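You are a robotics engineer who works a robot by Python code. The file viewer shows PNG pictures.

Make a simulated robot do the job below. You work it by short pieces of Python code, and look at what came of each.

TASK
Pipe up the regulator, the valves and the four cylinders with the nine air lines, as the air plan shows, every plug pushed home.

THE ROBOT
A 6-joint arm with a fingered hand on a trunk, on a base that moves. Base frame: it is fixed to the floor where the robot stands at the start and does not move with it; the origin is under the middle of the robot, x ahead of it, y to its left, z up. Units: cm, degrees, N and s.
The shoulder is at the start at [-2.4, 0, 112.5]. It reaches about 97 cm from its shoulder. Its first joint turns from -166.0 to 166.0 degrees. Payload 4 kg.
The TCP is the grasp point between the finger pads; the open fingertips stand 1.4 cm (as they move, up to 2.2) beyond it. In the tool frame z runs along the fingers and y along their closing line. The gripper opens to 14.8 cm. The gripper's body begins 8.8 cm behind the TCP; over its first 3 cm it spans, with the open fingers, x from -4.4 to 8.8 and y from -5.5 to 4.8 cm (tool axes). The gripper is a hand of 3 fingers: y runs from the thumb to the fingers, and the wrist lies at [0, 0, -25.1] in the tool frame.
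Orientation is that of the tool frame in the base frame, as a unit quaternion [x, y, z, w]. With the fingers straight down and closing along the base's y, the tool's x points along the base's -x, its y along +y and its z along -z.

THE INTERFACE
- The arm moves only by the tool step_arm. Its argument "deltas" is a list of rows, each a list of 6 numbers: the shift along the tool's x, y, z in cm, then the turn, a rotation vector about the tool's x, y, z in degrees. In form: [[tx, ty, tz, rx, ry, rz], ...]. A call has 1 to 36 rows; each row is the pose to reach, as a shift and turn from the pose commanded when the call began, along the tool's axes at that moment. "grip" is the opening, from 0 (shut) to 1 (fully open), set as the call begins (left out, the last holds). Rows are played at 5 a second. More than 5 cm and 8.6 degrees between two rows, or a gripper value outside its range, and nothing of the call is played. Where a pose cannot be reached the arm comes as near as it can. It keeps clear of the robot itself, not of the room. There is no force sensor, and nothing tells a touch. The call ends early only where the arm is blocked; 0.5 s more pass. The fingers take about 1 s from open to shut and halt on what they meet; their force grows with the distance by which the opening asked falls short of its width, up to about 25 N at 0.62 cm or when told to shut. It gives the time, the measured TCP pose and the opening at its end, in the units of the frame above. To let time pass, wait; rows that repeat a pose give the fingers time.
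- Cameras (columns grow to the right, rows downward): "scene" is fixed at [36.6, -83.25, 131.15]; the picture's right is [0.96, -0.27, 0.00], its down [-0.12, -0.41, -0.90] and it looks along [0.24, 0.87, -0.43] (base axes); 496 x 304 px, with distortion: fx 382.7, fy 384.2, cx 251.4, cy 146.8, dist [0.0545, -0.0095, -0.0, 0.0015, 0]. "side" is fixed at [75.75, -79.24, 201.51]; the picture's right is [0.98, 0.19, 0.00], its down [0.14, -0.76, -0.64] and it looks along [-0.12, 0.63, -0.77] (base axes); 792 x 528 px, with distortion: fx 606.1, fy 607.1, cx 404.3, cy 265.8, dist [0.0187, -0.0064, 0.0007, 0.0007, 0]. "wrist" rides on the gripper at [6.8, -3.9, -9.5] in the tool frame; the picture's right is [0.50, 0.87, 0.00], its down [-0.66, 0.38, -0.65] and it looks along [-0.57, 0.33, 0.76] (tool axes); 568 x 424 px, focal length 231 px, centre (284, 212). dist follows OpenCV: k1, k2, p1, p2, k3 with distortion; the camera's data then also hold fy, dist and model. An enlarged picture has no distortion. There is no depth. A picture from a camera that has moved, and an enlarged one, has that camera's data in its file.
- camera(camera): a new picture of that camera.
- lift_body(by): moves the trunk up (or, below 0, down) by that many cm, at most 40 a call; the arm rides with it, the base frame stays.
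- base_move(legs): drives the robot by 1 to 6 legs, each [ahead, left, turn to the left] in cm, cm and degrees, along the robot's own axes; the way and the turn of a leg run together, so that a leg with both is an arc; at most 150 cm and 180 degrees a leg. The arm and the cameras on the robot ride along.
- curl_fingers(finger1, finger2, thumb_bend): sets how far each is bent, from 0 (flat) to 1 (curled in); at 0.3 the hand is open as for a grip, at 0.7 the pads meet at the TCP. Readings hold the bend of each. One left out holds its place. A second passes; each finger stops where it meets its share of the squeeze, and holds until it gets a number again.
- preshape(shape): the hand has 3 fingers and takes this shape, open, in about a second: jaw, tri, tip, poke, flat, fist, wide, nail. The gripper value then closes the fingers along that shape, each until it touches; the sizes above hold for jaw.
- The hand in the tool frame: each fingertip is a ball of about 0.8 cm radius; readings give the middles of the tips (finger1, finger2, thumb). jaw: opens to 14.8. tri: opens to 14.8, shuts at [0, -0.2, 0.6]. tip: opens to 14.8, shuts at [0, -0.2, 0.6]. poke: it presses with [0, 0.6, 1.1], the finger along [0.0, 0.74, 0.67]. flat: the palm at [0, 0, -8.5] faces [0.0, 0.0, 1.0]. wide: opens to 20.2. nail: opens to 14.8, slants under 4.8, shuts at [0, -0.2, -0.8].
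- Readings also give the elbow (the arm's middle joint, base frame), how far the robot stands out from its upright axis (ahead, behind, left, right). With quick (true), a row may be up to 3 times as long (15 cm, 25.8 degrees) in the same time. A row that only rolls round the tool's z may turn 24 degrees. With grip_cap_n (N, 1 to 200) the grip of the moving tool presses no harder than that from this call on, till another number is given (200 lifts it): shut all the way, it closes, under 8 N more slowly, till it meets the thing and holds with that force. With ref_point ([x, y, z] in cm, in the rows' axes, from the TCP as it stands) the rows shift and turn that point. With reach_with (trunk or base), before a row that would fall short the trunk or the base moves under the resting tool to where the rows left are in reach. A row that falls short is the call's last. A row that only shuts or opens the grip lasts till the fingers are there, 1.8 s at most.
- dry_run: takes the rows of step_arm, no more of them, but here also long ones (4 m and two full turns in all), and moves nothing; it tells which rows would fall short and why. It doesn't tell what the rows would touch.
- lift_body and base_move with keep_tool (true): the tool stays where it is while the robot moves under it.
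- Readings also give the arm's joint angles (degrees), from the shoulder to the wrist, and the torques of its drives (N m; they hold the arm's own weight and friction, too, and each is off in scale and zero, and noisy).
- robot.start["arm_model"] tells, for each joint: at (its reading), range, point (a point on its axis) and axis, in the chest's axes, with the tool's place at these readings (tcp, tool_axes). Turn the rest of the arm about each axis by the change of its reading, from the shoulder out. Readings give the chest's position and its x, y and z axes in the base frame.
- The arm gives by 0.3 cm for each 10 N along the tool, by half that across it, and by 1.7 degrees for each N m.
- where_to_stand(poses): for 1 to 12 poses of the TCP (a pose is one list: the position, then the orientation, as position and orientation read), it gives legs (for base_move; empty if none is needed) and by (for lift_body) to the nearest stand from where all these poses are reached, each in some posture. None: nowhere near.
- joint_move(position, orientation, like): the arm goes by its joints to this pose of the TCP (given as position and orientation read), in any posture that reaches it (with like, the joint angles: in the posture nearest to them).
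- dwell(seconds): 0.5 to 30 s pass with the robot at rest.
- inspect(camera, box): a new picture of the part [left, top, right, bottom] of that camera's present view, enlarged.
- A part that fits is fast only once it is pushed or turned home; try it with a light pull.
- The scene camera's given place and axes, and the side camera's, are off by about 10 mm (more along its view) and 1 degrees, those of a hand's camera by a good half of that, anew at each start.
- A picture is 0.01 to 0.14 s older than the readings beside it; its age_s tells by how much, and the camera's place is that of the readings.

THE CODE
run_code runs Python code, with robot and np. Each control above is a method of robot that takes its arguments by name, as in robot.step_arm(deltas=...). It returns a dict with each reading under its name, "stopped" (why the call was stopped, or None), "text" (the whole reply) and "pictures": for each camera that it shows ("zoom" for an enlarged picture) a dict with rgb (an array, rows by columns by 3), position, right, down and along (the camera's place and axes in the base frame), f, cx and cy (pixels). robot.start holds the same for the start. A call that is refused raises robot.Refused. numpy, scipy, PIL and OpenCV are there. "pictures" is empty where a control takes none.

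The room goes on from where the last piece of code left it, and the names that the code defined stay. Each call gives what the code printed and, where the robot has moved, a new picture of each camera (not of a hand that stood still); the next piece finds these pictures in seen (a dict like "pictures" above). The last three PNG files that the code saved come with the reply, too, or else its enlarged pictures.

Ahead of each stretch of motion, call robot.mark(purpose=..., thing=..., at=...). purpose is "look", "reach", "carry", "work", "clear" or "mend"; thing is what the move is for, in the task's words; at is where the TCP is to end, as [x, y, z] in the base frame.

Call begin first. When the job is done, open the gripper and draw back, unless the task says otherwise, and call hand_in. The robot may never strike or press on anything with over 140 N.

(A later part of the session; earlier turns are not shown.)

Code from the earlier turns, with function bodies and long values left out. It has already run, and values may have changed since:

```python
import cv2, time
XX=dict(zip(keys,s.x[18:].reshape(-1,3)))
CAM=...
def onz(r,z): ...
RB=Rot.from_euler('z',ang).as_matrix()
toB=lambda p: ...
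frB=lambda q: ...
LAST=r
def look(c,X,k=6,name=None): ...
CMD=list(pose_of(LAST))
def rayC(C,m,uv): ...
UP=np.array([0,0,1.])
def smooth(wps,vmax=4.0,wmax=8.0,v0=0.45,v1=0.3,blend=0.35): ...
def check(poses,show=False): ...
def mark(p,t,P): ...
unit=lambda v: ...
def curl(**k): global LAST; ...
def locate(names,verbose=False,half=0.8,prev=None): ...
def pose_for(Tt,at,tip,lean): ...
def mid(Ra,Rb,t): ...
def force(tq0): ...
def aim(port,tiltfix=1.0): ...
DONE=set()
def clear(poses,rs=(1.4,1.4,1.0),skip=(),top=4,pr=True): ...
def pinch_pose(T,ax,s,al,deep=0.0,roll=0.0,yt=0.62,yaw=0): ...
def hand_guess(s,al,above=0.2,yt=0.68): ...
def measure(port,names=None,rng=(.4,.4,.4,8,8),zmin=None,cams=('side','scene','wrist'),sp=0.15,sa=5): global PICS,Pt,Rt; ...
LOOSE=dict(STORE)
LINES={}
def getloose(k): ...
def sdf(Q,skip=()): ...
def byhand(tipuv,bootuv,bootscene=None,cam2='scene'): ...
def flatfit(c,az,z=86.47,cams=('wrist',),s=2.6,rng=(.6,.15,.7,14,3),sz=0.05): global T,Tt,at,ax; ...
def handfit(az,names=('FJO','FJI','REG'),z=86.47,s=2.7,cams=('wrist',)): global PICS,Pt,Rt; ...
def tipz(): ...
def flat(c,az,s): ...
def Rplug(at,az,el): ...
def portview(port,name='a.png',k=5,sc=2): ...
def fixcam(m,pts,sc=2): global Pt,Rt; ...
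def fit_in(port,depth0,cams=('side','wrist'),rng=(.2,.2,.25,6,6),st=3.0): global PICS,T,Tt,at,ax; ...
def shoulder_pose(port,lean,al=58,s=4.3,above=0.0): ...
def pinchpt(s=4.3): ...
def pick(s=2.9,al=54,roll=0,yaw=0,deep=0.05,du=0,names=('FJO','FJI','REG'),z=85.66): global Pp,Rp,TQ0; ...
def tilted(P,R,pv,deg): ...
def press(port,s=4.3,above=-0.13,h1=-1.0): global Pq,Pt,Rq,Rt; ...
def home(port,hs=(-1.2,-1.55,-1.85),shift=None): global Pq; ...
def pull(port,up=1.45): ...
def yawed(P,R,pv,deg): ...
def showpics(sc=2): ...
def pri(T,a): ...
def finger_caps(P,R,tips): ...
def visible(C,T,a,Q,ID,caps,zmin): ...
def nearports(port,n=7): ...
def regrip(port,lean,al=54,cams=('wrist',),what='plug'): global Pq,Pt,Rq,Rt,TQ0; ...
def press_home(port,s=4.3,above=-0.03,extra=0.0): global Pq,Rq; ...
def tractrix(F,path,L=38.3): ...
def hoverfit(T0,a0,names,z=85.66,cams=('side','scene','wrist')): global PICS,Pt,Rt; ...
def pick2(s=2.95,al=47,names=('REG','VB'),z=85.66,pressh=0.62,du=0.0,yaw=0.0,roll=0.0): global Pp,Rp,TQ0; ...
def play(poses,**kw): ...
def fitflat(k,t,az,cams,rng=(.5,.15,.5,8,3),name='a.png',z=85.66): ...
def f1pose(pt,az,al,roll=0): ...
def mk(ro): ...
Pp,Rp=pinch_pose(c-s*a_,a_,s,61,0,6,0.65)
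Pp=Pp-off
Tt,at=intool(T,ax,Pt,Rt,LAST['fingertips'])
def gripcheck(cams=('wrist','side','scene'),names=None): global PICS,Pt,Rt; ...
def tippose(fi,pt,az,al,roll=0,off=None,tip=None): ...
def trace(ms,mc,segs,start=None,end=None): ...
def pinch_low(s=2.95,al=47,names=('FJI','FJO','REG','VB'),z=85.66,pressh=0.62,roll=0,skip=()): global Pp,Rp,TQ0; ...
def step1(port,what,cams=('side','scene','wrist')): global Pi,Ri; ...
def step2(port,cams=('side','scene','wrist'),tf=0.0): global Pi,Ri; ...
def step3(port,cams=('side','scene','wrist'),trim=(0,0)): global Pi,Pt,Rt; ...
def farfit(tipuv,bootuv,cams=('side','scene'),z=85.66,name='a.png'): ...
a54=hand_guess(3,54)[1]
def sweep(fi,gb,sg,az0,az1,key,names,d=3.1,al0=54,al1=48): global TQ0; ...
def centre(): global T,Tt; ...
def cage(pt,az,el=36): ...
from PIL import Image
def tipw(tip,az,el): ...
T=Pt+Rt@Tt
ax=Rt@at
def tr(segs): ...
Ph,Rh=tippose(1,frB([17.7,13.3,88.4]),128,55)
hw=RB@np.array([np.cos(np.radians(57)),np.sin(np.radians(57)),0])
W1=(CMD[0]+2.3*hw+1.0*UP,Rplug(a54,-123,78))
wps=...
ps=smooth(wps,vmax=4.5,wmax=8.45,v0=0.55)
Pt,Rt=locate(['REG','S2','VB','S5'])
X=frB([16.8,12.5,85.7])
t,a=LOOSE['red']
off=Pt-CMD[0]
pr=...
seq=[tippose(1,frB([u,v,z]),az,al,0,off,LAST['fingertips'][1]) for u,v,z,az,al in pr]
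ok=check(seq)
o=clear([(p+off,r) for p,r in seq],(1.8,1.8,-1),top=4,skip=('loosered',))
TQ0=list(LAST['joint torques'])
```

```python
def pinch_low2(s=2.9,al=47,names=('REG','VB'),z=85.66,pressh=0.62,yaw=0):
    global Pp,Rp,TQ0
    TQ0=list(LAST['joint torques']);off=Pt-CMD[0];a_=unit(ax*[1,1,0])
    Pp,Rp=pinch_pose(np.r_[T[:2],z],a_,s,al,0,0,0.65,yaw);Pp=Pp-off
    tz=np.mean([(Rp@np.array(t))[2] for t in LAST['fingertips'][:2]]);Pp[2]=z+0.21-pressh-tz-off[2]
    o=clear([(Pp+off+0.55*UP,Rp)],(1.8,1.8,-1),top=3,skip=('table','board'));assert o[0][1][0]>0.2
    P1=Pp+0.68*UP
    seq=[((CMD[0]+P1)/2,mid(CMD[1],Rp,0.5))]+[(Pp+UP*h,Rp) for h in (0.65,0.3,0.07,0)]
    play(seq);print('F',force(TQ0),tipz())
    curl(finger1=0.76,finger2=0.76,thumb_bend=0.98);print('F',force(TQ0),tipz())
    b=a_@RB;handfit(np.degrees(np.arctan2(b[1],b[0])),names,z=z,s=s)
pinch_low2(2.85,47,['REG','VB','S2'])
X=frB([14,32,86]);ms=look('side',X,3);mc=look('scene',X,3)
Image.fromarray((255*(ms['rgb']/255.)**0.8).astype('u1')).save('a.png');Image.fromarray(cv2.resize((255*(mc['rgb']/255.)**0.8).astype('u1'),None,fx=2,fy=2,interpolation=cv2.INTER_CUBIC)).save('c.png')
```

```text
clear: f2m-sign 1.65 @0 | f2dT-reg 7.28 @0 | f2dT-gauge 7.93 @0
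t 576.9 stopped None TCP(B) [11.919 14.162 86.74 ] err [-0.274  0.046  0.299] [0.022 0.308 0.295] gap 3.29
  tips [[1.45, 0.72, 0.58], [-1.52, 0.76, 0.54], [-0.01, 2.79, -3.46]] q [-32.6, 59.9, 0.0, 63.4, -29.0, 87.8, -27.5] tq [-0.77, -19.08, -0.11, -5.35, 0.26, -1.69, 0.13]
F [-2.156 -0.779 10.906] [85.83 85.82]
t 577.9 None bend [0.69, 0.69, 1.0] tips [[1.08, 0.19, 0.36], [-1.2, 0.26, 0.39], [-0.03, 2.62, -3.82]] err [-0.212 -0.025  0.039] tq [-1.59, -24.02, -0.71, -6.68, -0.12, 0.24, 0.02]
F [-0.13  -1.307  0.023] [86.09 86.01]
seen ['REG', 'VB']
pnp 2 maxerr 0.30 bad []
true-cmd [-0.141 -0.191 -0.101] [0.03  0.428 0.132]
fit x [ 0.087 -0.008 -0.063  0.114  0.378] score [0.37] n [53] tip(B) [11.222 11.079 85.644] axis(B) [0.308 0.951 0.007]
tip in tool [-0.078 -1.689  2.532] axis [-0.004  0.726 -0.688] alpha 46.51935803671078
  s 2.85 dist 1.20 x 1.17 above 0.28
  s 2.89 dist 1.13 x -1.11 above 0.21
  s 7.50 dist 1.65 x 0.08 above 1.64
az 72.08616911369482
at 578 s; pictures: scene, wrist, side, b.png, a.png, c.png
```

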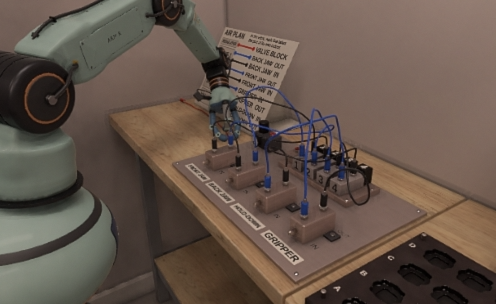

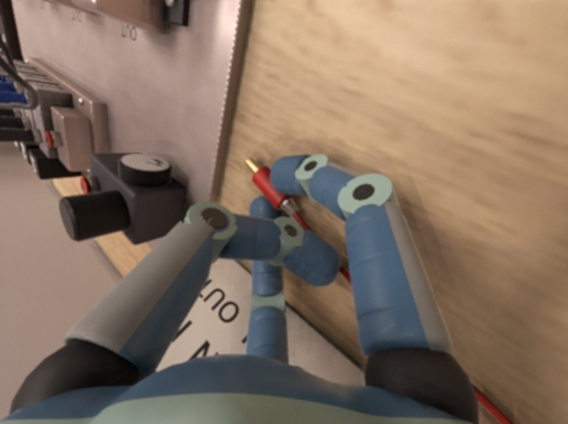

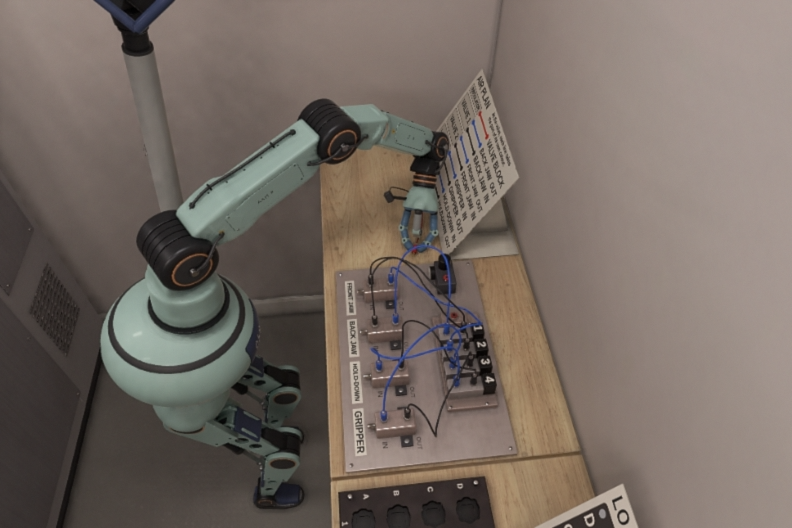

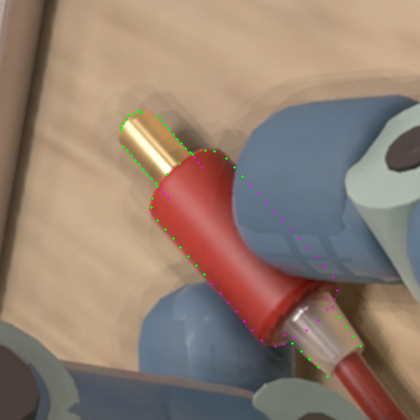

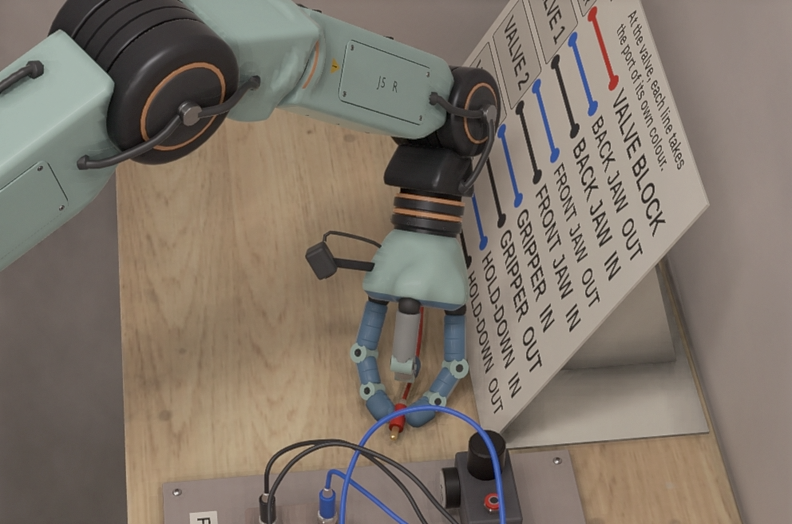

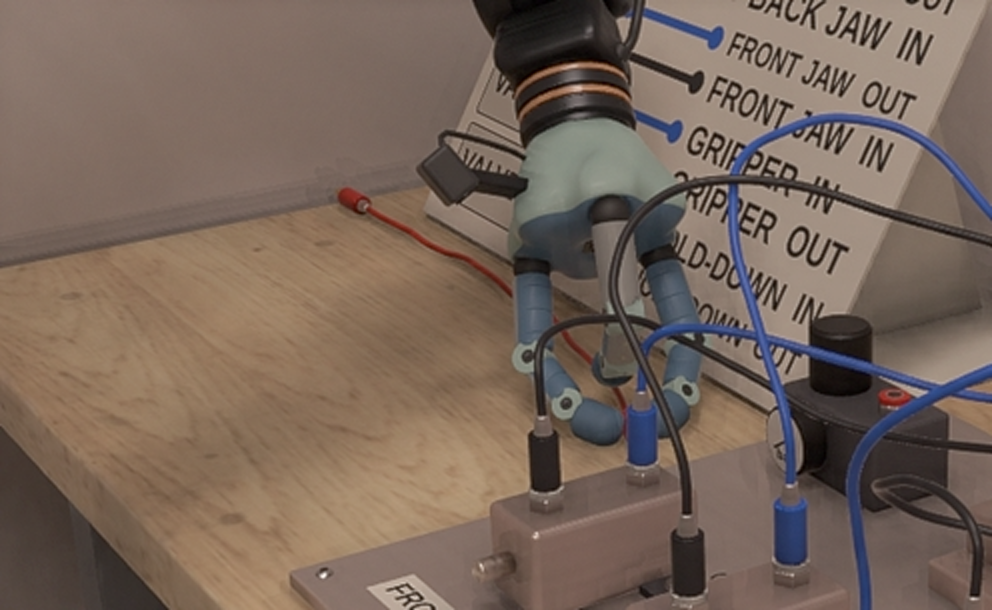

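```python
print('far red',toB(onz(rayC(CAM['scene'],mc,(352/2,200/2)),85.66)))
for az in (90,70,50,30,10,0,-10,-20,-30,-40,-50,-60):
    lean=az-180
    P,R=pose_for(Tt,at,XX['REG']-0.55*UP,lean);print('az',az,'lean',(lean+180)%360-180)
    clear([(P,R)],(1.5,1.5,-1),top=6,skip=('portREG',))
    Ts,as_=hand_guess(4.3,53,-0.13);P,R=pose_for(Ts,as_,XX['REG']-1.2*UP,lean)
    check(smooth([(frB([8,10,98]),Rplug(at,(72+az)/2,20)),(frB([12,6,101]),Rplug(at,az,42)),(P,R)]));clear([(P,R)],(1.5,1.5,-1),top=4,skip=('portREG',))
```

```text
far red [15.872 55.775 85.66 ]
az 90 lean -90
clear: wrist-12-lineb4 -2.64 @0 | wrist-16-linek2 -0.12 @0 | thp-lineb3 1.42 @0 | f2dT-knob 1.83 @0 | palm-linek3 2.18 @0 | cam-linek1 2.20 @0
rows 15 ik err 0.00 min [ -32.   21.    0.   70.  -29.   50. -140.] max [ 16.  55.   0. 101.  56.  83. -28.] end [  16.   45.    0.   88.   56.   73. -140.]
clear: wrist-12-lineb4 -2.49 @0 | wrist-16-linek2 -0.93 @0 | thp-lineb3 0.83 @0 | wrist-25-lineb1 1.06 @0
az 70 lean -110
clear: wrist-16-linek2 -2.27 @0 | wrist-12-lineb4 -2.09 @0 | thp-lineb3 0.53 @0 | thp-linek3 0.92 @0 | f1dT-knob 1.41 @0 | wrist-25-lineb1 1.98 @0
rows 15 ik err 0.00 min [ -32.   20.    0.   69.  -28.   41. -144.] max [ 17.  55.   0. 108.  73.  84. -27.] end [  17.   37.    0.  105.   73.   59. -144.]
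clear: wrist-16-linek2 -2.79 @0 | wrist-12-lineb4 -1.97 @0 | wrist-25-lineb1 -0.45 @0 | thp-lineb3 0.12 @0
az 50 lean -130
clear: wrist-12-linek2 -2.40 @0 | thp-lineb3 -0.46 @0 | palm-lineb4 -0.29 @0 | thp-linek3 0.35 @0 | f1dT-knob 0.97 @0 | cam-plugFJO 2.02 @0
rows 15 ik err 0.00 min [ -32.   18.    0.   69.  -27.   30. -152.] max [ 15.  55.   0. 119.  98.  84. -25.] end [  15.   32.    0.  119.   98.   49. -152.]
clear: wrist-12-linek2 -2.08 @0 | thp-lineb3 -0.89 @0 | palm-lineb4 0.04 @0 | thp-linek3 0.13 @0
az 30 lean -150
clear: wrist-16-linek2 -3.15 @0 | wrist-16-lineb4 -2.93 @0 | thp-lineb3 -0.97 @0 | cam-plugFJO 0.07 @0 | thp-linek3 0.07 @0 | f1dT-knob 0.66 @0
rows 16 ik err 0.00 min [ -31.   16.    0.   68.  -27.   15. -165.] max [  9.  56.   0. 130. 131.  85. -17.] end [   9.   27.    0.  130.  131.   43. -165.]
clear: wrist-16-lineb4 -3.61 @0 | wrist-16-linek2 -1.93 @0 | cam-lineb3 -1.24 @0 | cam-plugFJO -0.66 @0
az 10 lean -170
clear: wrist-16-linek2 -1.88 @0 | wrist-16-lineb4 -0.60 @0 | palm-lineb3 -0.53 @0 | cam-linek3 -0.28 @0 | f1d-knob 0.46 @0 | palm-plugFJO 2.54 @0
rows 18 ik err 0.00 min [ -32.   15.    0.   66.  -27.    1. -178.] max [ -2.  57.   0. 135. 171.  86.   3.] end [  -2.   26.    0.  135.  170.   41. -178.]
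clear: wrist-16-linek2 -2.21 @0 | palm-lineb3 -1.22 @0 | cam-linek3 -0.50 @0 | wrist-16-lineb4 0.15 @0
az 0 lean -180
clear: thp-linek3 0.03 @0 | wrist-16-linek2 0.18 @0 | palm-lineb3 0.40 @0 | wrist-12-lineb4 0.41 @0 | f1d-knob 0.45 @0 | palm-plugFJO 2.07 @0
rows 19 ik err 0.00 min [ -32.   15.    0.   66. -170.    7.  -25.] max [ -8.  57.   0. 135.  -3.  87. 176.] end [  -8.   26.    0.  135. -170.   42.  176.]
clear: thp-linek3 -0.25 @0 | palm-lineb3 -0.20 @0 | wrist-16-linek2 0.03 @0 | f1d-knob 0.92 @0
az -10 lean 170
clear: thp-linek3 0.05 @0 | f1d-knob 0.51 @0 | wrist-12-lineb4 1.49 @0 | palm-lineb3 1.69 @0 | wrist-16-linek2 2.31 @0 | palm-plugFJO 2.52 @0
rows 20 ik err 0.00 min [ -32.   16.    0.   65. -150.   14.  -25.] max [-13.  58.   0. 133.  -2.  87. 170.] end [ -13.   26.    0.  133. -150.   42.  170.]
clear: thp-linek3 -0.41 @0 | f1d-knob 0.96 @0 | palm-lineb3 1.20 @0 | palm-plugFJO 1.79 @0
az -20 lean 160
clear: thp-linek3 0.38 @0 | f1d-knob 0.64 @0 | palm-lineb4 2.23 @0 | f1dT-reg 2.75 @0 | palm-lineb3 3.25 @0 | palm-plugFJO 3.69 @0
rows 21 ik err 0.00 min [ -32.   17.    0.   65. -131.   21.  -25.] max [-13.  58.   0. 130.  -1.  87. 164.] end [ -18.   28.    0.  130. -131.   44.  164.]
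clear: palm-linek3 -0.30 @0 | f1d-knob 1.04 @0 | wrist-12-lineb3 2.62 @0 | palm-lineb4 2.77 @0
az -30 lean 150
clear: f1d-knob 0.82 @0 | palm-linek3 1.54 @0 | f1dT-reg 2.75 @0 | palm-lineb4 2.99 @0 | thm-gauge 3.77 @0 | f2m-lineb3 3.91 @0
rows 22 ik err 0.00 min [ -32.   18.    0.   64. -114.   28.  -25.] max [-13.  58.   0. 125.   0.  87. 157.] end [ -22.   30.    0.  125. -114.   46.  157.]
clear: palm-linek3 1.06 @0 | f1d-knob 1.17 @0 | f1dT-reg 3.30 @0 | palm-lineb4 3.61 @0
az -40 lean 140
clear: f1d-knob 1.04 @0 | f1dT-reg 2.75 @0 | thp-linek3 2.99 @0 | thm-gauge 3.59 @0 | palm-lineb4 3.89 @0 | f2m-lineb3 4.21 @0
rows 24 ik err 0.00 min [-32.  19.   0.  64. -98.  35. -25.] max [-13.  59.   0. 119.   1.  88. 152.] end [-25.  32.   0. 119. -98.  50. 152.]
clear: f1d-knob 1.35 @0 | palm-linek3 2.79 @0 | f1dT-reg 3.30 @0 | thm-gauge 3.52 @0
az -50 lean 130
clear: thm-knob 1.25 @0 | f1dT-reg 2.75 @0 | f2m-linek3 3.05 @0 | thm-gauge 3.56 @0 | f2m-lineb3 4.66 @0 | palm-lineb4 4.84 @0
rows 25 ik err 0.00 min [-32.  20.   0.  64. -85.  41. -25.] max [-12.  59.   0. 112.   3.  88. 147.] end [-26.  35.   0. 112. -85.  54. 147.]
clear: thm-knob 1.33 @0 | f2m-linek3 3.11 @0 | f1dT-reg 3.30 @0 | thm-gauge 3.47 @0
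az -60 lean 120
clear: thm-knob 0.77 @0 | f1dT-reg 2.75 @0 | f2m-linek3 3.03 @0 | thm-gauge 3.61 @0 | cam-sign 3.90 @0 | f2m-lineb3 5.11 @0
rows 26 ik err 0.00 min [-32.  21.   0.  64. -74.  47. -25.] max [-12.  59.   0. 106.   4.  88. 144.] end [-27.  38.   0. 105. -74.  60. 144.]
clear: thm-knob 0.78 @0 | f2m-linek3 3.12 @0 | f1dT-reg 3.30 @0 | thm-gauge 3.52 @0
at 578 s; pictures: none, as the robot has not moved
```

```python
def scan(port,other,leans):
    if other: DONE.add(other)
    for lean in leans:
        P,R=pose_for(Tt*0+hand_guess(3.0,49,0.2)[0],hand_guess(3.0,49,0.2)[1],XX[port]-0.55*UP,lean);print('lean',lean,end=' ')
        clear([(P,R)],(1.5,1.5,-1),top=6,skip=('port'+port,))
        Ts,as_=hand_guess(4.3,52,-0.13);P,R=pose_for(Ts,as_,XX[port]-1.2*UP,lean);print('   press',end=' ');clear([(P,R)],(1.5,1.5,-1),top=6,skip=('port'+port,))
    if other: DONE.discard(other)
print('VB with REG done');scan('VB','REG',(55,60,65,70,75,80,90,105,120,135))
print('REG with VB done');scan('REG','VB',(100,110,120,130,140))
```

```text
VB with REG done
lean 55 clear: wrist-25-sign -1.43 @0 | f2d-lineb3 -0.38 @0 | f2d-linek3 0.58 @0 | f1d-plugV1k 2.16 @0 | f1d-sol1 2.33 @0 | f1d-linek2 2.48 @0
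   press clear: wrist-25-sign -2.02 @0 | f2d-lineb3 -0.91 @0 | f2d-linek3 0.54 @0 | f1d-plugV1k 2.00 @0 | f1d-linek2 2.21 @0 | f1d-sol1 2.73 @0
lean 60 clear: wrist-25-sign -1.14 @0 | f2d-lineb3 -0.53 @0 | f2d-linek3 0.36 @0 | f1d-plugV1k 2.34 @0 | f1d-sol1 2.39 @0 | f1dT-V1 2.64 @0
   press clear: wrist-25-sign -1.72 @0 | f2d-lineb3 -0.97 @0 | f2d-linek3 0.36 @0 | f1d-plugV1k 2.12 @0 | f1d-linek2 2.42 @0 | f1dT-sol1 2.73 @0
lean 65 clear: f2d-lineb3 -0.68 @0 | wrist-25-sign -0.30 @0 | f2d-linek3 0.16 @0 | f1d-sol1 2.46 @0 | f1d-plugV1k 2.50 @0 | f1dT-VBb 2.65 @0
   press clear: f2d-lineb3 -0.84 @0 | wrist-25-sign -0.80 @0 | f2d-linek3 0.21 @0 | f1dT-plugV1k 2.24 @0 | f1d-linek2 2.60 @0 | f1dT-sol1 2.74 @0
lean 70 clear: f2d-lineb3 -0.86 @0 | f2d-linek3 -0.05 @0 | wrist-25-sign 0.88 @0 | palm-plugREG 2.23 @0 | f1dT-sol1 2.53 @0 | f1dT-plugV1k 2.64 @0
   press clear: f2d-lineb3 -0.70 @0 | f2d-linek3 0.05 @0 | wrist-25-sign 0.46 @0 | palm-plugREG 2.25 @0 | f1dT-plugV1k 2.34 @0 | palm-lineb4 2.59 @0
lean 75 clear: f2d-lineb3 -0.94 @0 | f2d-linek3 -0.22 @0 | thp-plugREG 1.43 @0 | wrist-25-sign 2.24 @0 | palm-lineb4 2.48 @0 | f1dT-sol1 2.60 @0
   press clear: f2d-lineb3 -0.56 @0 | f2d-linek3 -0.08 @0 | palm-plugREG 1.51 @0 | wrist-25-sign 1.90 @0 | palm-lineb4 2.33 @0 | f1dT-plugV1k 2.44 @0
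lean 80 clear: f2d-lineb3 -0.80 @0 | f2d-linek3 -0.40 @0 | thp-plugREG 0.66 @0 | palm-lineb4 2.30 @0 | f1dT-VBb 2.65 @0 | f1dT-sol1 2.67 @0
   press clear: f2d-lineb3 -0.42 @0 | f2d-linek3 -0.22 @0 | thp-plugREG 0.79 @0 | palm-lineb4 2.14 @0 | f1dT-plugV1k 2.54 @0 | f1dT-sol1 2.83 @0
lean 90 clear: f2d-linek3 -0.66 @0 | f2d-lineb3 -0.42 @0 | thp-plugREG -0.28 @0 | wrist-12-lineb4 1.87 @0 | f1dT-VBb 2.65 @0 | f1dT-sol1 2.84 @0
   press clear: f2d-linek3 -0.48 @0 | f2d-lineb3 -0.16 @0 | thp-plugREG -0.02 @0 | wrist-12-lineb4 1.87 @0 | f1dT-plugV1k 2.77 @0 | f2dT-plugV1b 2.91 @0
lean 105 clear: f2d-linek3 -0.81 @0 | f2d-lineb3 0.10 @0 | wrist-12-lineb4 0.93 @0 | thp-plugREG 1.42 @0 | cam-knob 2.42 @0 | f1dT-VBb 2.65 @0
   press clear: f2d-linek3 -0.78 @0 | f1dT-lineb3 0.09 @0 | wrist-12-lineb4 0.89 @0 | palm-plugREG 1.50 @0 | cam-knob 2.54 @0 | f2d-plugV1b 2.59 @0
lean 120 clear: f2m-linek3 -0.77 @0 | wrist-16-lineb4 -0.63 @0 | f2d-lineb3 0.45 @0 | cam-plugREG 0.98 @0 | cam-knob 1.30 @0 | palm-linek2 2.06 @0
   press clear: f2d-linek3 -0.92 @0 | wrist-16-lineb4 -0.46 @0 | f1dT-lineb3 0.24 @0 | cam-plugREG 0.89 @0 | cam-knob 1.36 @0 | palm-linek2 1.90 @0
lean 135 clear: wrist-16-lineb4 -1.48 @0 | f2m-linek3 -0.92 @0 | thm-lineb3 -0.09 @0 | wrist-16-linek2 0.03 @0 | f2d-plugV1b 1.63 @0 | cam-knob 1.74 @0
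   press clear: wrist-16-lineb4 -1.32 @0 | thm-linek3 -0.73 @0 | thm-lineb3 -0.03 @0 | wrist-16-linek2 0.10 @0 | f2d-plugV1b 1.55 @0 | cam-plugREG 1.69 @0
REG with VB done
lean 100 clear: cam-sign -0.09 @0 | thm-knob 0.03 @0 | f1dT-reg 2.64 @0 | f2m-linek3 3.12 @0 | thm-gauge 3.60 @0 | f2d-lineb3 6.21 @0
   press clear: cam-sign -0.08 @0 | thm-knob 0.36 @0 | f1dT-reg 3.30 @0 | f2d-linek3 3.37 @0 | thm-gauge 3.88 @0 | f2d-lineb3 5.98 @0
lean 110 clear: thm-knob 0.27 @0 | cam-sign 1.86 @0 | f1dT-reg 2.64 @0 | f2m-linek3 2.91 @0 | thm-gauge 3.40 @0 | f2m-lineb3 5.74 @0
   press clear: thm-knob 0.47 @0 | cam-sign 1.83 @0 | f2m-linek3 3.21 @0 | f1dT-reg 3.30 @0 | thm-gauge 3.69 @0 | f2d-lineb3 5.60 @0
lean 120 clear: thm-knob 0.72 @0 | f1dT-reg 2.64 @0 | f2m-linek3 2.79 @0 | thm-gauge 3.31 @0 | cam-sign 3.88 @0 | f2m-lineb3 5.26 @0
   press clear: thm-knob 0.84 @0 | f2m-linek3 3.14 @0 | f1dT-reg 3.30 @0 | thm-gauge 3.62 @0 | cam-sign 3.83 @0 | f2m-lineb3 5.18 @0
lean 130 clear: f1d-knob 0.96 @0 | f1dT-reg 2.64 @0 | f2m-linek3 2.74 @0 | thm-gauge 3.23 @0 | f2m-lineb3 4.69 @0 | f2p-lineb4 5.47 @0
   press clear: thm-knob 1.39 @0 | f2m-linek3 3.14 @0 | f1dT-reg 3.30 @0 | thm-gauge 3.57 @0 | f2m-lineb3 4.75 @0 | f2p-lineb4 5.20 @0
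lean 140 clear: f1d-knob 0.74 @0 | f1dT-reg 2.64 @0 | f2m-linek3 2.75 @0 | thm-gauge 3.29 @0 | f2m-lineb3 4.11 @0 | palm-lineb4 4.53 @0
   press clear: f1d-knob 1.35 @0 | palm-linek3 2.85 @0 | f1dT-reg 3.30 @0 | thm-gauge 3.61 @0 | f2m-lineb3 4.26 @0 | palm-lineb4 4.41 @0
at 578 s; pictures: none, as the robot has not moved
```

```python
lean=155
wps=[tipw([11.1,11.2,88.2],72,3),tipw([7.5,11.5,93.5],64,16),tipw([2.0,10,99],46,32),tipw([0.5,6.5,100.5],25,40)]
ps=smooth(wps,vmax=3,wmax=6.5);ok=check(ps);o=clear(ps,(1.5,1.5,-1),top=4,skip=('table',))
print(min(np.linalg.norm(toB(p+r@Tt)-np.vstack([LINES['k3'],LINES['b3']]),axis=1).min() for p,r in ps))
Ph,Rh=pose_for(Tt,at,XX['REG']+1.5*UP,lean)
w2=[tipw([8,4.5,100.5],-12,48),tipw([15.5,0.7,98],-25,76),(Ph+2.2*UP,Rh),(Ph,Rh)]
ps2=smooth(wps+w2,vmax=3,wmax=6.5);check(ps2,show=False);clear(ps2[10:],(1.5,1.5,-1),top=6)
```

```text
rows 13 ik err 0.00 min [-32.   9.   0.  66. -29.  53. -28.] max [-18.  57.   0. 115.  -3.  87.  -5.] end [-18.   9.   0. 115.  -3.  53.  -5.]
clear: f2m-sign 2.29 @0 | f2dT-board 4.84 @0 | f2dT-linek3 4.99 @12 | f2dT-reg 7.26 @0
5.218425815269352
rows 26 ik err 0.00 min [ -32.    9.    0.   66. -112.   26.  -28.] max [-13.  57.   0. 125.  -3.  86. 148.] end [ -19.   24.    0.  125. -112.   35.  148.]
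clear: f2m-lineb4 -0.70 @11 | f1dT-knob 2.22 @15 | thp-linek3 2.28 @15 | f2dT-portREG 3.85 @15 | palm-linek2 4.50 @14 | f1dT-reg 4.80 @15
at 578 s; pictures: none, as the robot has not moved
```

```python
assert ok and o[0][1][0]>0.5
mark('carry','red line, first plug to the regulator',Ph)
play(ps);gripcheck()
X=frB([10,30,88]);ms=look('side',X,3);mc=look('scene',X,2.5)
Image.fromarray((255*(ms['rgb']/255.)**0.8).astype('u1')).save('a.png');Image.fromarray(cv2.resize((255*(mc['rgb']/255.)**0.8).astype('u1'),None,fx=2,fy=2,interpolation=cv2.INTER_CUBIC)).save('c.png')
```

```text
t 581.0 stopped None TCP(B) [  1.896   7.347 102.87 ] err [-0.233 -0.01  -0.055] [-0.075  0.311  0.21 ] gap 3.53
  tips [[1.05, 0.28, 0.5], [-1.21, 0.46, 0.5], [-0.03, 2.62, -3.82]] q [-18.3, 8.5, 0.0, 114.9, -3.3, 53.3, -5.0] tq [-0.16, -13.14, -0.14, -7.49, -0.04, 0.01, 0.11]
seen ['VB']
pnp 1 maxerr 0.04 bad []
true-cmd [-0.035 -0.198 -0.093] [0.049 0.412 0.187]
fit x [ 0.105  0.045  0.088 -6.861 -6.113] score [0.37, 0.35, 0.42] n [55, 60, 55] tip(B) [  0.527   6.063 100.616] axis(B) [0.7   0.457 0.549]
tip in tool [-0.324 -1.734  2.336] axis [ 0.113  0.79  -0.603] alpha 52.946323570674366
  s 2.85 dist 1.08 x 1.05 above 0.24
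  s 2.74 dist 1.21 x -1.20 above 0.13
  s 7.18 dist 2.31 x -0.52 above 2.24
moved in hand [-0.245 -0.045 -0.196] 9.111786818662015  tip-port [ 0.527 39.655  9.781] tilt [40.104 26.181]
at 581 s; pictures: scene, wrist, side, b.png, a.png, c.png
```

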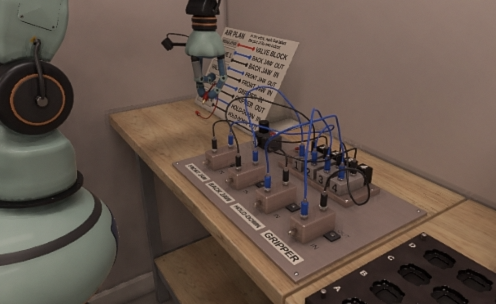

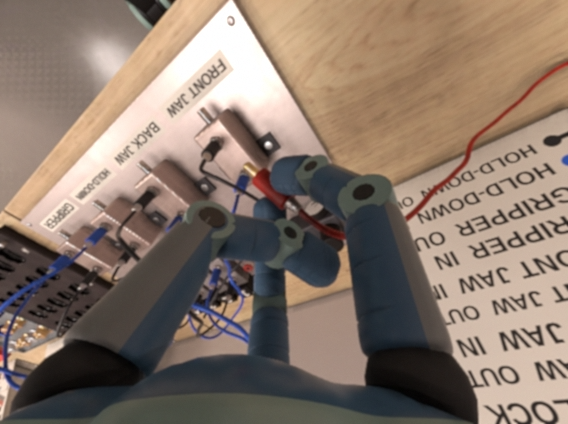

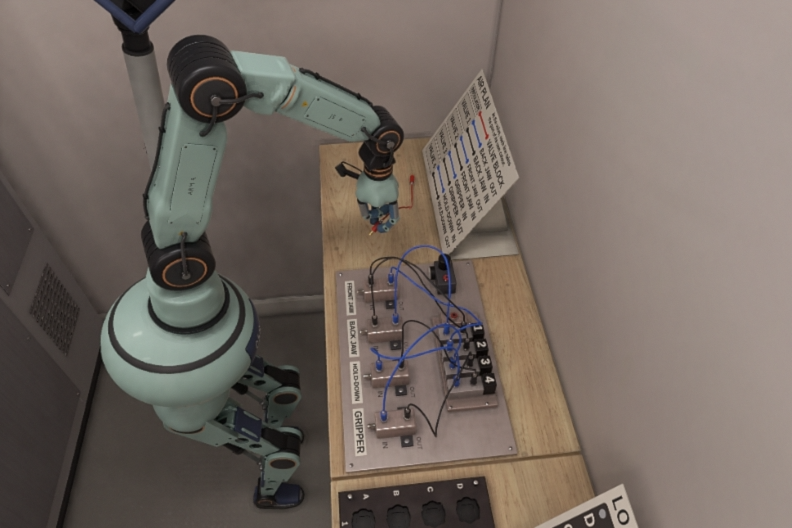

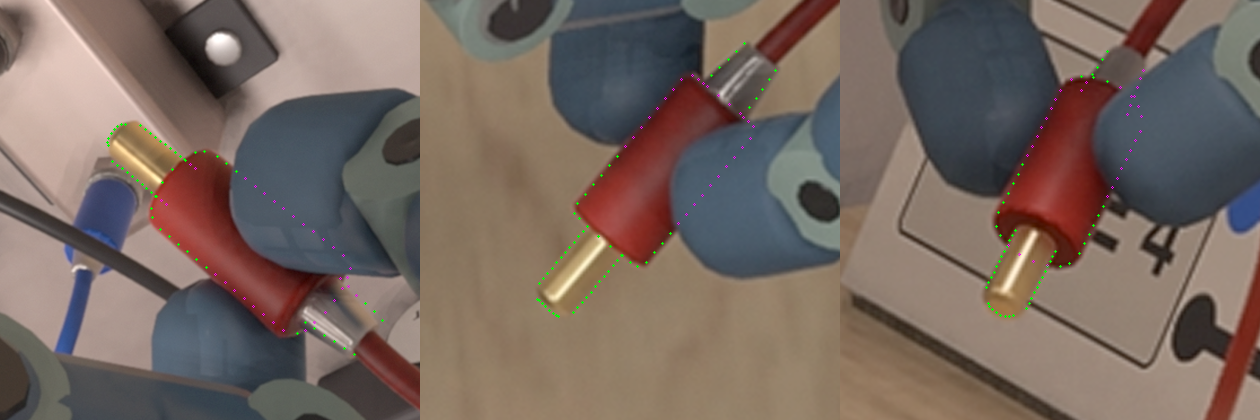

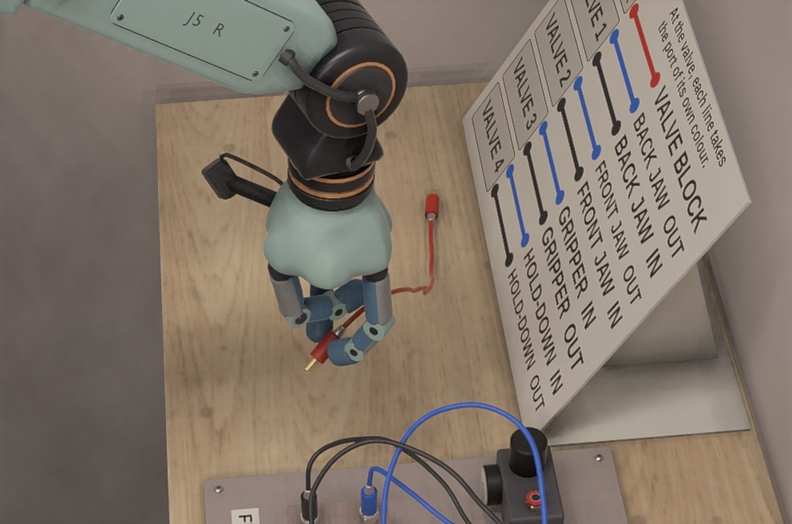

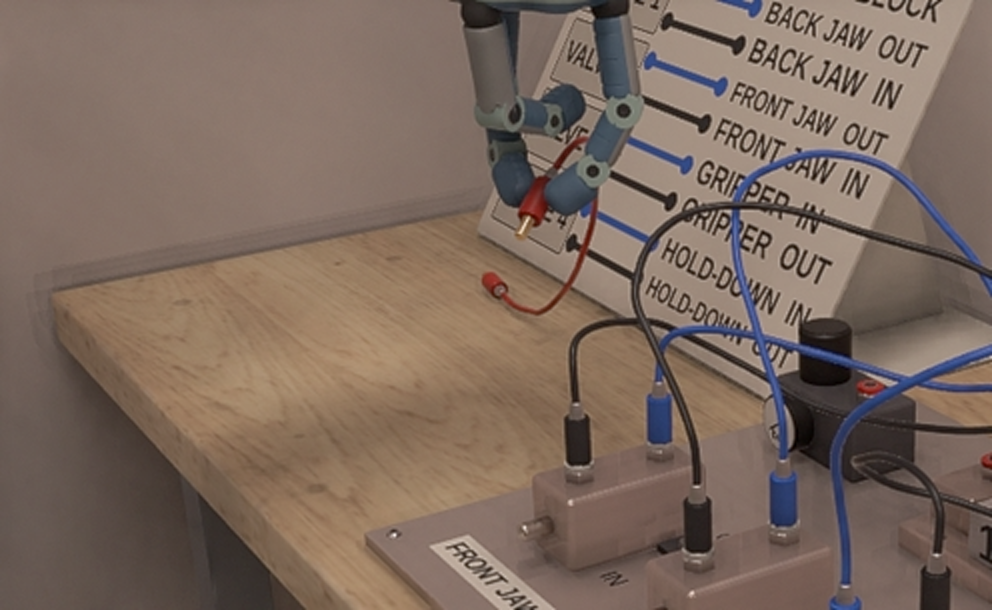

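```python
print('far red',toB(onz(rayC(CAM['side'],ms,(432,207)),85.66)))
Ph,Rh=pose_for(Tt,at,XX['REG']+1.5*UP,lean)
w2=[tipw([8,6.5,99.8],-14,46),tipw([15.5,2.6,97],-26,74),(Ph+2.0*UP,Rh),(Ph,Rh)]
ps=smooth(w2,vmax=2.8,wmax=6.5);ok=check(ps,True);o=clear(ps,(1.5,1.5,-1),top=6)
clear([(Ph-2.05*UP,Rh)],(1.5,1.5,-1),top=4,skip=('portREG',))
```

```text
far red [14.29 39.21 85.66]
rows 18 ik err 0.00 min [ -21.    9.    0.  112. -120.   28.   -2.] max [-16.  26.   0. 128.  -3.  52. 166.] end [ -21.   26.    0.  128. -120.   44.  166.]
[[ -18.    9.    0.  115.   -3.   52.   -2.]
 [ -18.    9.    0.  114.   -4.   51.    3.]
 [ -17.    9.    0.  114.   -4.   49.    9.]
 [ -17.    9.    0.  114.   -4.   48.   15.]
 [ -17.   10.    0.  114.   -5.   46.   21.]
 [ -16.   10.    0.  113.   -6.   45.   27.]
 [ -16.   11.    0.  113.   -7.   44.   34.]
 [ -16.   11.    0.  112.   -9.   43.   41.]
 [ -17.   11.    0.  113.  -13.   39.   50.]
 [ -18.   11.    0.  115.  -23.   34.   60.]
 [ -18.   12.    0.  117.  -35.   30.   74.]
 [ -19.   13.    0.  119.  -51.   28.   92.]
 [ -20.   15.    0.  120.  -67.   28.  111.]
 [ -21.   17.    0.  123.  -86.   30.  130.]
 [ -21.   19.    0.  126. -103.   35.  148.]
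 [ -21.   22.    0.  128. -114.   40.  159.]
 [ -21.   25.    0.  128. -119.   43.  164.]
 [ -21.   26.    0.  128. -120.   44.  166.]]
clear: f2p-lineb4 0.50 @13 | palm-linek3 1.65 @17 | f1dT-knob 2.35 @17 | f2dT-portREG 3.65 @17 | f2m-lineb3 3.93 @17 | palm-linek2 4.34 @16
clear: palm-linek3 0.45 @0 | f1d-knob 0.87 @0 | f2dT-reg 2.55 @0 | wrist-12-lineb3 3.03 @0
at 581 s; pictures: none, as the robot has not moved
```

```python
lean=150
Ph,Rh=pose_for(Tt,at,XX['REG']+1.5*UP,lean)
w2=[tipw([8,6.5,99.8],-16,46),tipw([15.5,2.8,97],-30,74),(Ph+2.0*UP,Rh),(Ph,Rh)]
ps=smooth(w2,vmax=2.8,wmax=6.2);ok=check(ps);o=clear(ps,(1.5,1.5,-1),top=4);assert ok and o[0][1][0]>0.2
play(ps);TQ0=list(LAST['joint torques'])
measure('REG',sp=.35,sa=10,rng=(.7,.7,.5,14,14));m=portview('REG')
```

```text
rows 19 ik err 0.00 min [ -22.    9.    0.  112. -112.   30.   -2.] max [-16.  27.   0. 125.  -3.  52. 163.] end [ -22.   27.    0.  125. -112.   45.  163.]
clear: f2p-lineb4 0.88 @14 | palm-linek3 2.33 @18 | f1dT-knob 2.39 @18 | f2dT-portREG 3.65 @18
t 585.5 stopped None TCP(B) [16.827  0.435 94.93 ] err [-0.211  0.079 -0.11 ] [-0.256  0.29   0.104] gap 3.51
  tips [[1.09, 0.15, 0.36], [-1.2, 0.55, 0.54], [-0.03, 2.62, -3.82]] q [-22.4, 27.5, 0.0, 125.7, -111.7, 45.4, 163.1] tq [0.12, -16.74, -0.01, -5.1, -0.37, 0.72, 0.15]
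seen ['REG']
pnp 1 maxerr 0.05 bad []
true-cmd [-0.013 -0.186 -0.141] [-0.098  0.24   0.186]
fit x [-0.069  0.037  0.043  2.709 -0.601] score [0.35, 0.4, 0.32] n [49, 50, 54] tip(B) [17.722 -0.423 92.128] axis(B) [-0.006  0.049  0.999]
tip in tool [-0.392 -1.624  2.393] axis [ 0.146  0.765 -0.628] alpha 51.10868961786917
  s 2.85 dist 1.17 x 1.07 above 0.44
  s 2.71 dist 1.22 x -1.20 above 0.05
  s 7.20 dist 2.22 x -0.69 above 2.09
moved in hand [-0.069  0.11   0.057] 2.7724551434848514  tip-port [ 0.027 -0.314  1.401] tilt [-0.36   2.804]
at 585 s; pictures: scene, wrist, side, b.png, a.png
```

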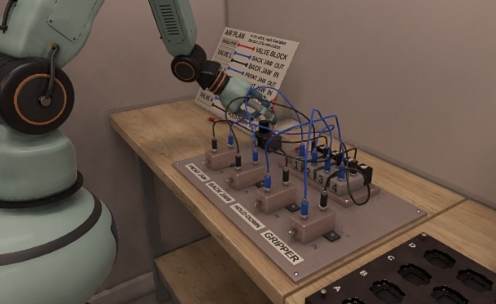

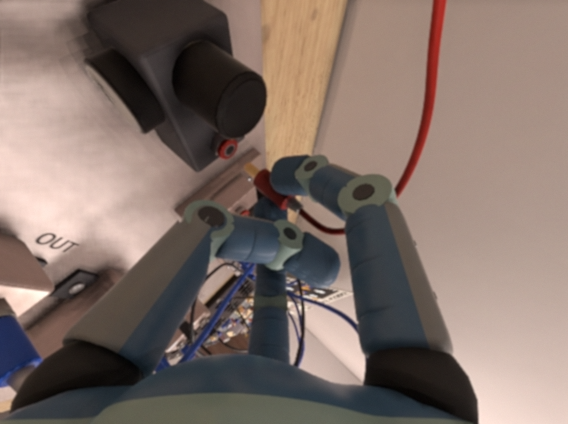

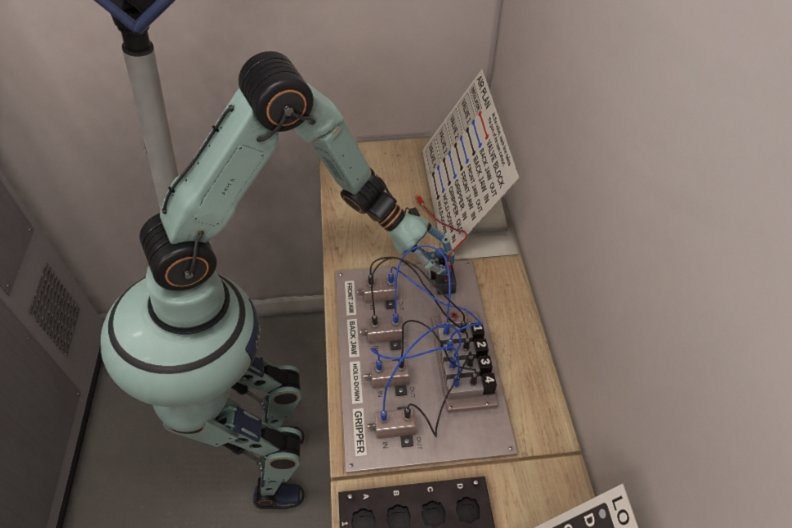

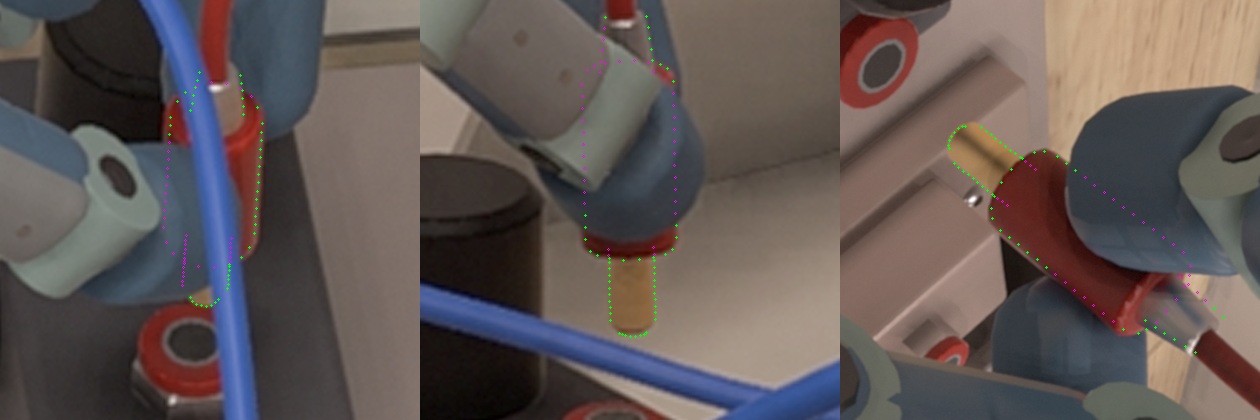

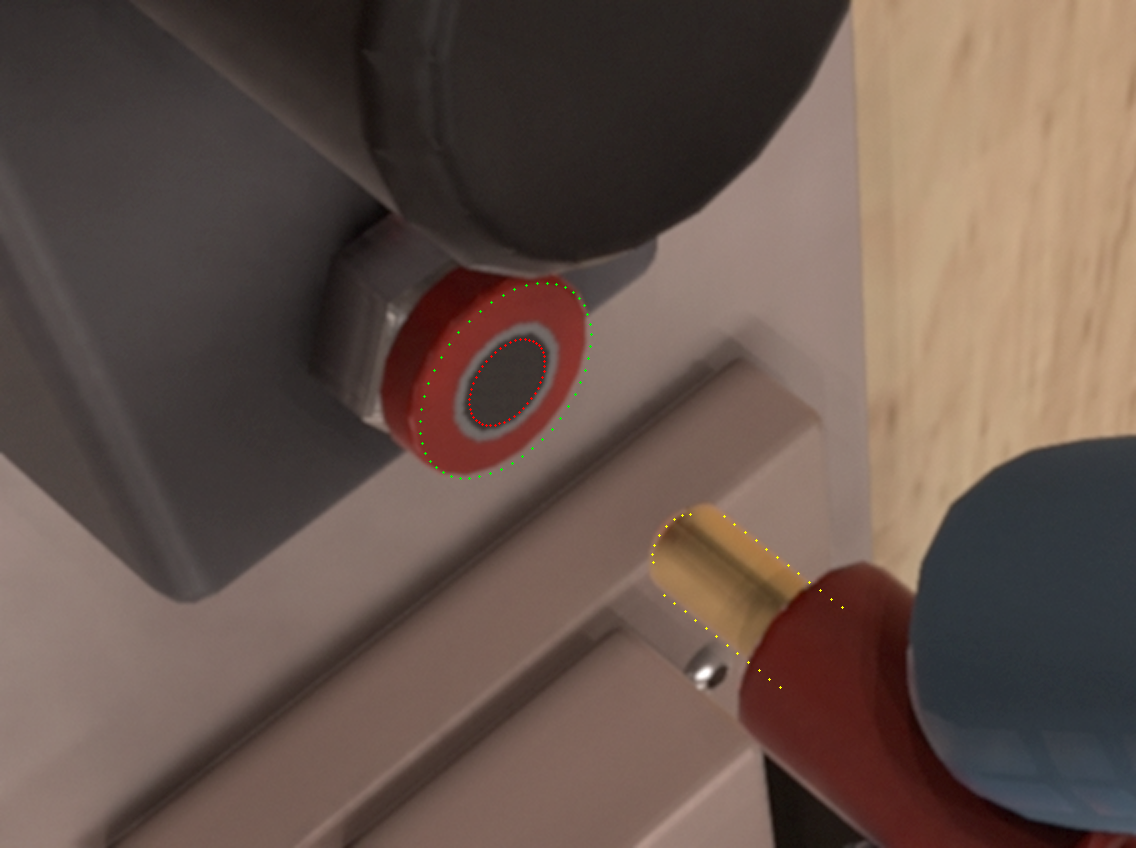

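```python
Pi,Ri=aim('REG');assert check([(Pi+UP*h,Ri) for h in (0.9,0.3,-0.85)]);clear([(Pi-0.6*UP+(Pt-CMD[0]),Ri)],(1.5,1.5,-1),top=3,skip=('portREG',))
step1('REG','red line, first plug into the regulator')
```

```text
rows 3 ik err 0.00 min [ -21.   27.    0.  125. -116.   43.  166.] max [ -21.   30.    0.  126. -113.   44.  169.] end [ -21.   30.    0.  125. -116.   44.  169.]
clear: f1d-knob 0.98 @0 | palm-linek3 1.27 @0 | f2dT-reg 2.42 @0
t 586.4 stopped None TCP(B) [16.792  0.561 93.92 ] err [-0.237  0.035 -0.058] [-0.166  0.487  0.217] gap 3.54
  tips [[1.09, 0.15, 0.36], [-1.2, 0.55, 0.54], [-0.03, 2.62, -3.82]] q [-21.5, 27.9, 0.0, 125.8, -113.8, 43.0, 166.1] tq [0.13, -16.56, -0.35, -5.66, -0.36, 0.53, 0.09]
[-1.417 -0.062  1.432]
seen ['REG']
pnp 1 maxerr 0.06 bad []
true-cmd [-0.048 -0.183 -0.098] [-0.228  0.417  0.161]
fit x [-0.014  0.012 -0.04  -1.174  0.151] score [0.41, 0.32, 0.35] n [44, 51, 56] tip(B) [17.66  -0.111 91.038] axis(B) [ 0.006 -0.018  1.   ]
tip in tool [-0.385 -1.655  2.42 ] axis [ 0.13   0.775 -0.618] alpha 51.80356497733762
  s 2.86 dist 1.21 x 1.10 above 0.48
  s 2.76 dist 1.19 x -1.18 above 0.09
  s 7.22 dist 2.29 x -0.59 above 2.19
moved in hand [ 0.008 -0.031  0.027] 1.1838556617655842  tip-port [-0.035 -0.001  0.312] tilt [ 0.337 -1.042]
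at 586 s; pictures: scene, wrist, side, b.png, a.png
```

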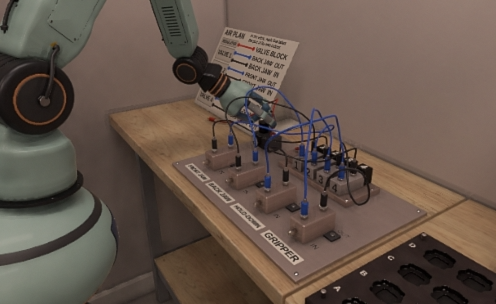

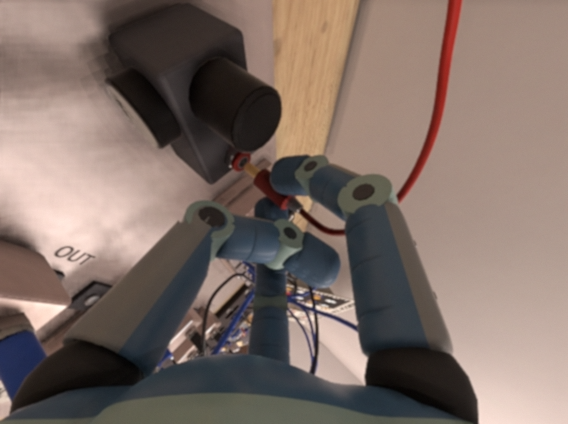

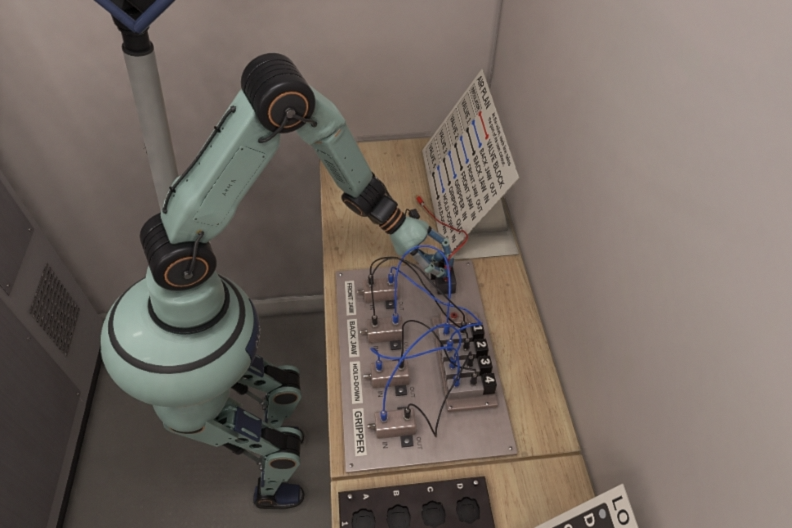

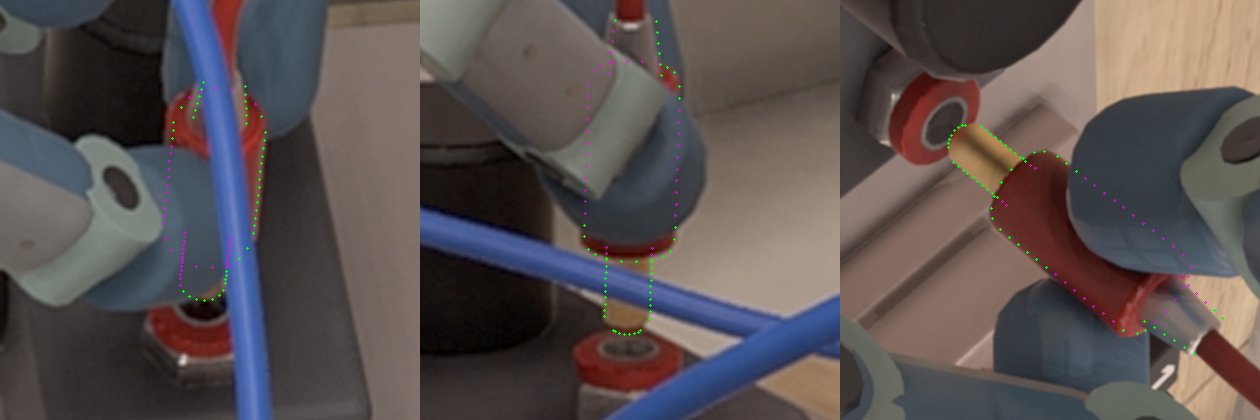

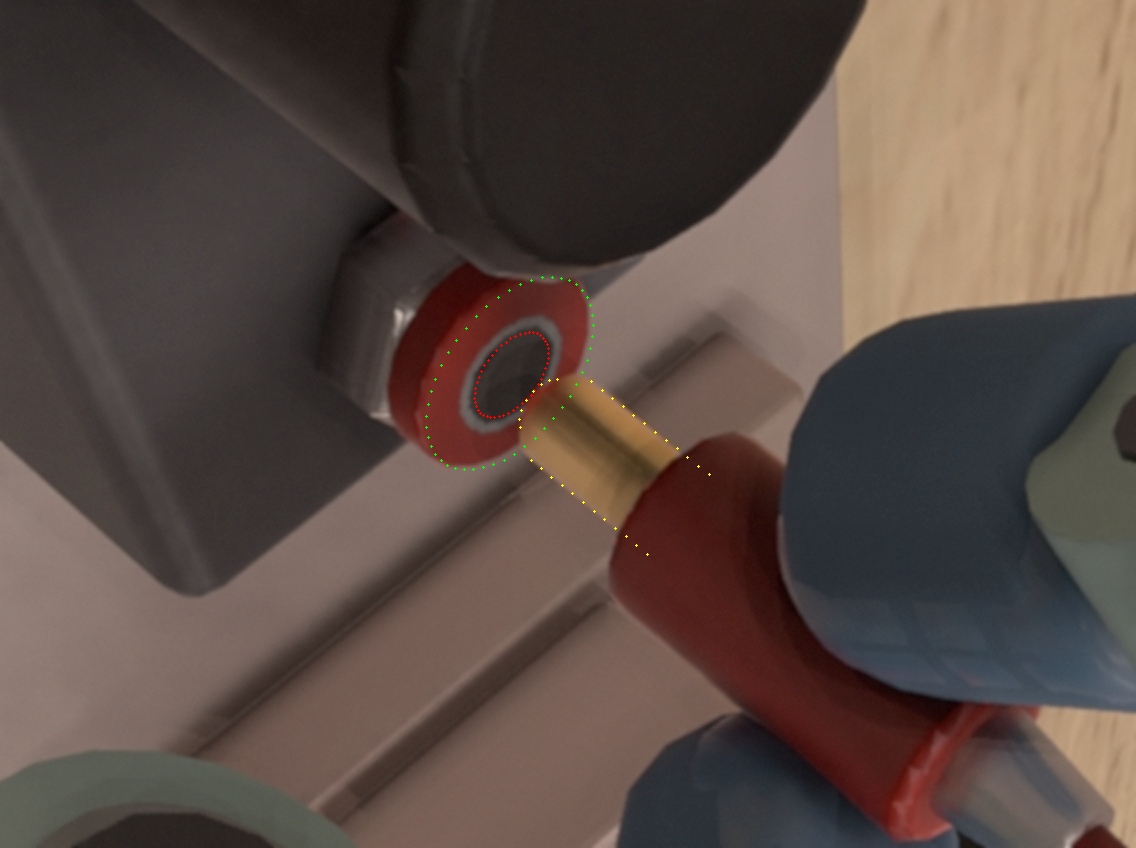

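```python
step2('REG')
```

```text
t 587.1 stopped None TCP(B) [16.865  0.559 93.33 ] err [-0.2    0.032 -0.186] [-0.196  0.586  0.182] gap 3.54
  tips [[1.09, 0.15, 0.36], [-1.2, 0.61, 0.47], [-0.03, 2.62, -3.82]] q [-21.6, 28.7, 0.0, 125.6, -114.3, 43.3, 166.9] tq [-0.68, -16.75, -0.23, -4.37, -0.35, 0.54, 0.18]
[ 2.389 -1.23  -1.039]
seen []
true-cmd [-0.164 -0.059 -0.162] [-0.239  0.386  0.251]
fit x [-0.151  0.034 -0.074  0.748 -1.03 ] score [0.36, 0.31, 0.42] n [37, 40, 37] tip(B) [17.636 -0.151 90.436] axis(B) [-0.013 -0.005  1.   ]
tip in tool [-0.499 -1.613  2.567] axis [ 0.131  0.761 -0.636] alpha 50.54058512510825
  s 2.95 dist 1.34 x 1.20 above 0.56
  s 2.93 dist 1.11 x -1.08 above 0.18
  s 7.34 dist 2.24 x -0.49 above 2.17
moved in hand [-0.114  0.042  0.147] 1.2727986310620198  tip-port [-0.059 -0.041 -0.29 ] tilt [-0.723 -0.284]
at 587 s; pictures: scene, wrist, side, b.png, a.png
```

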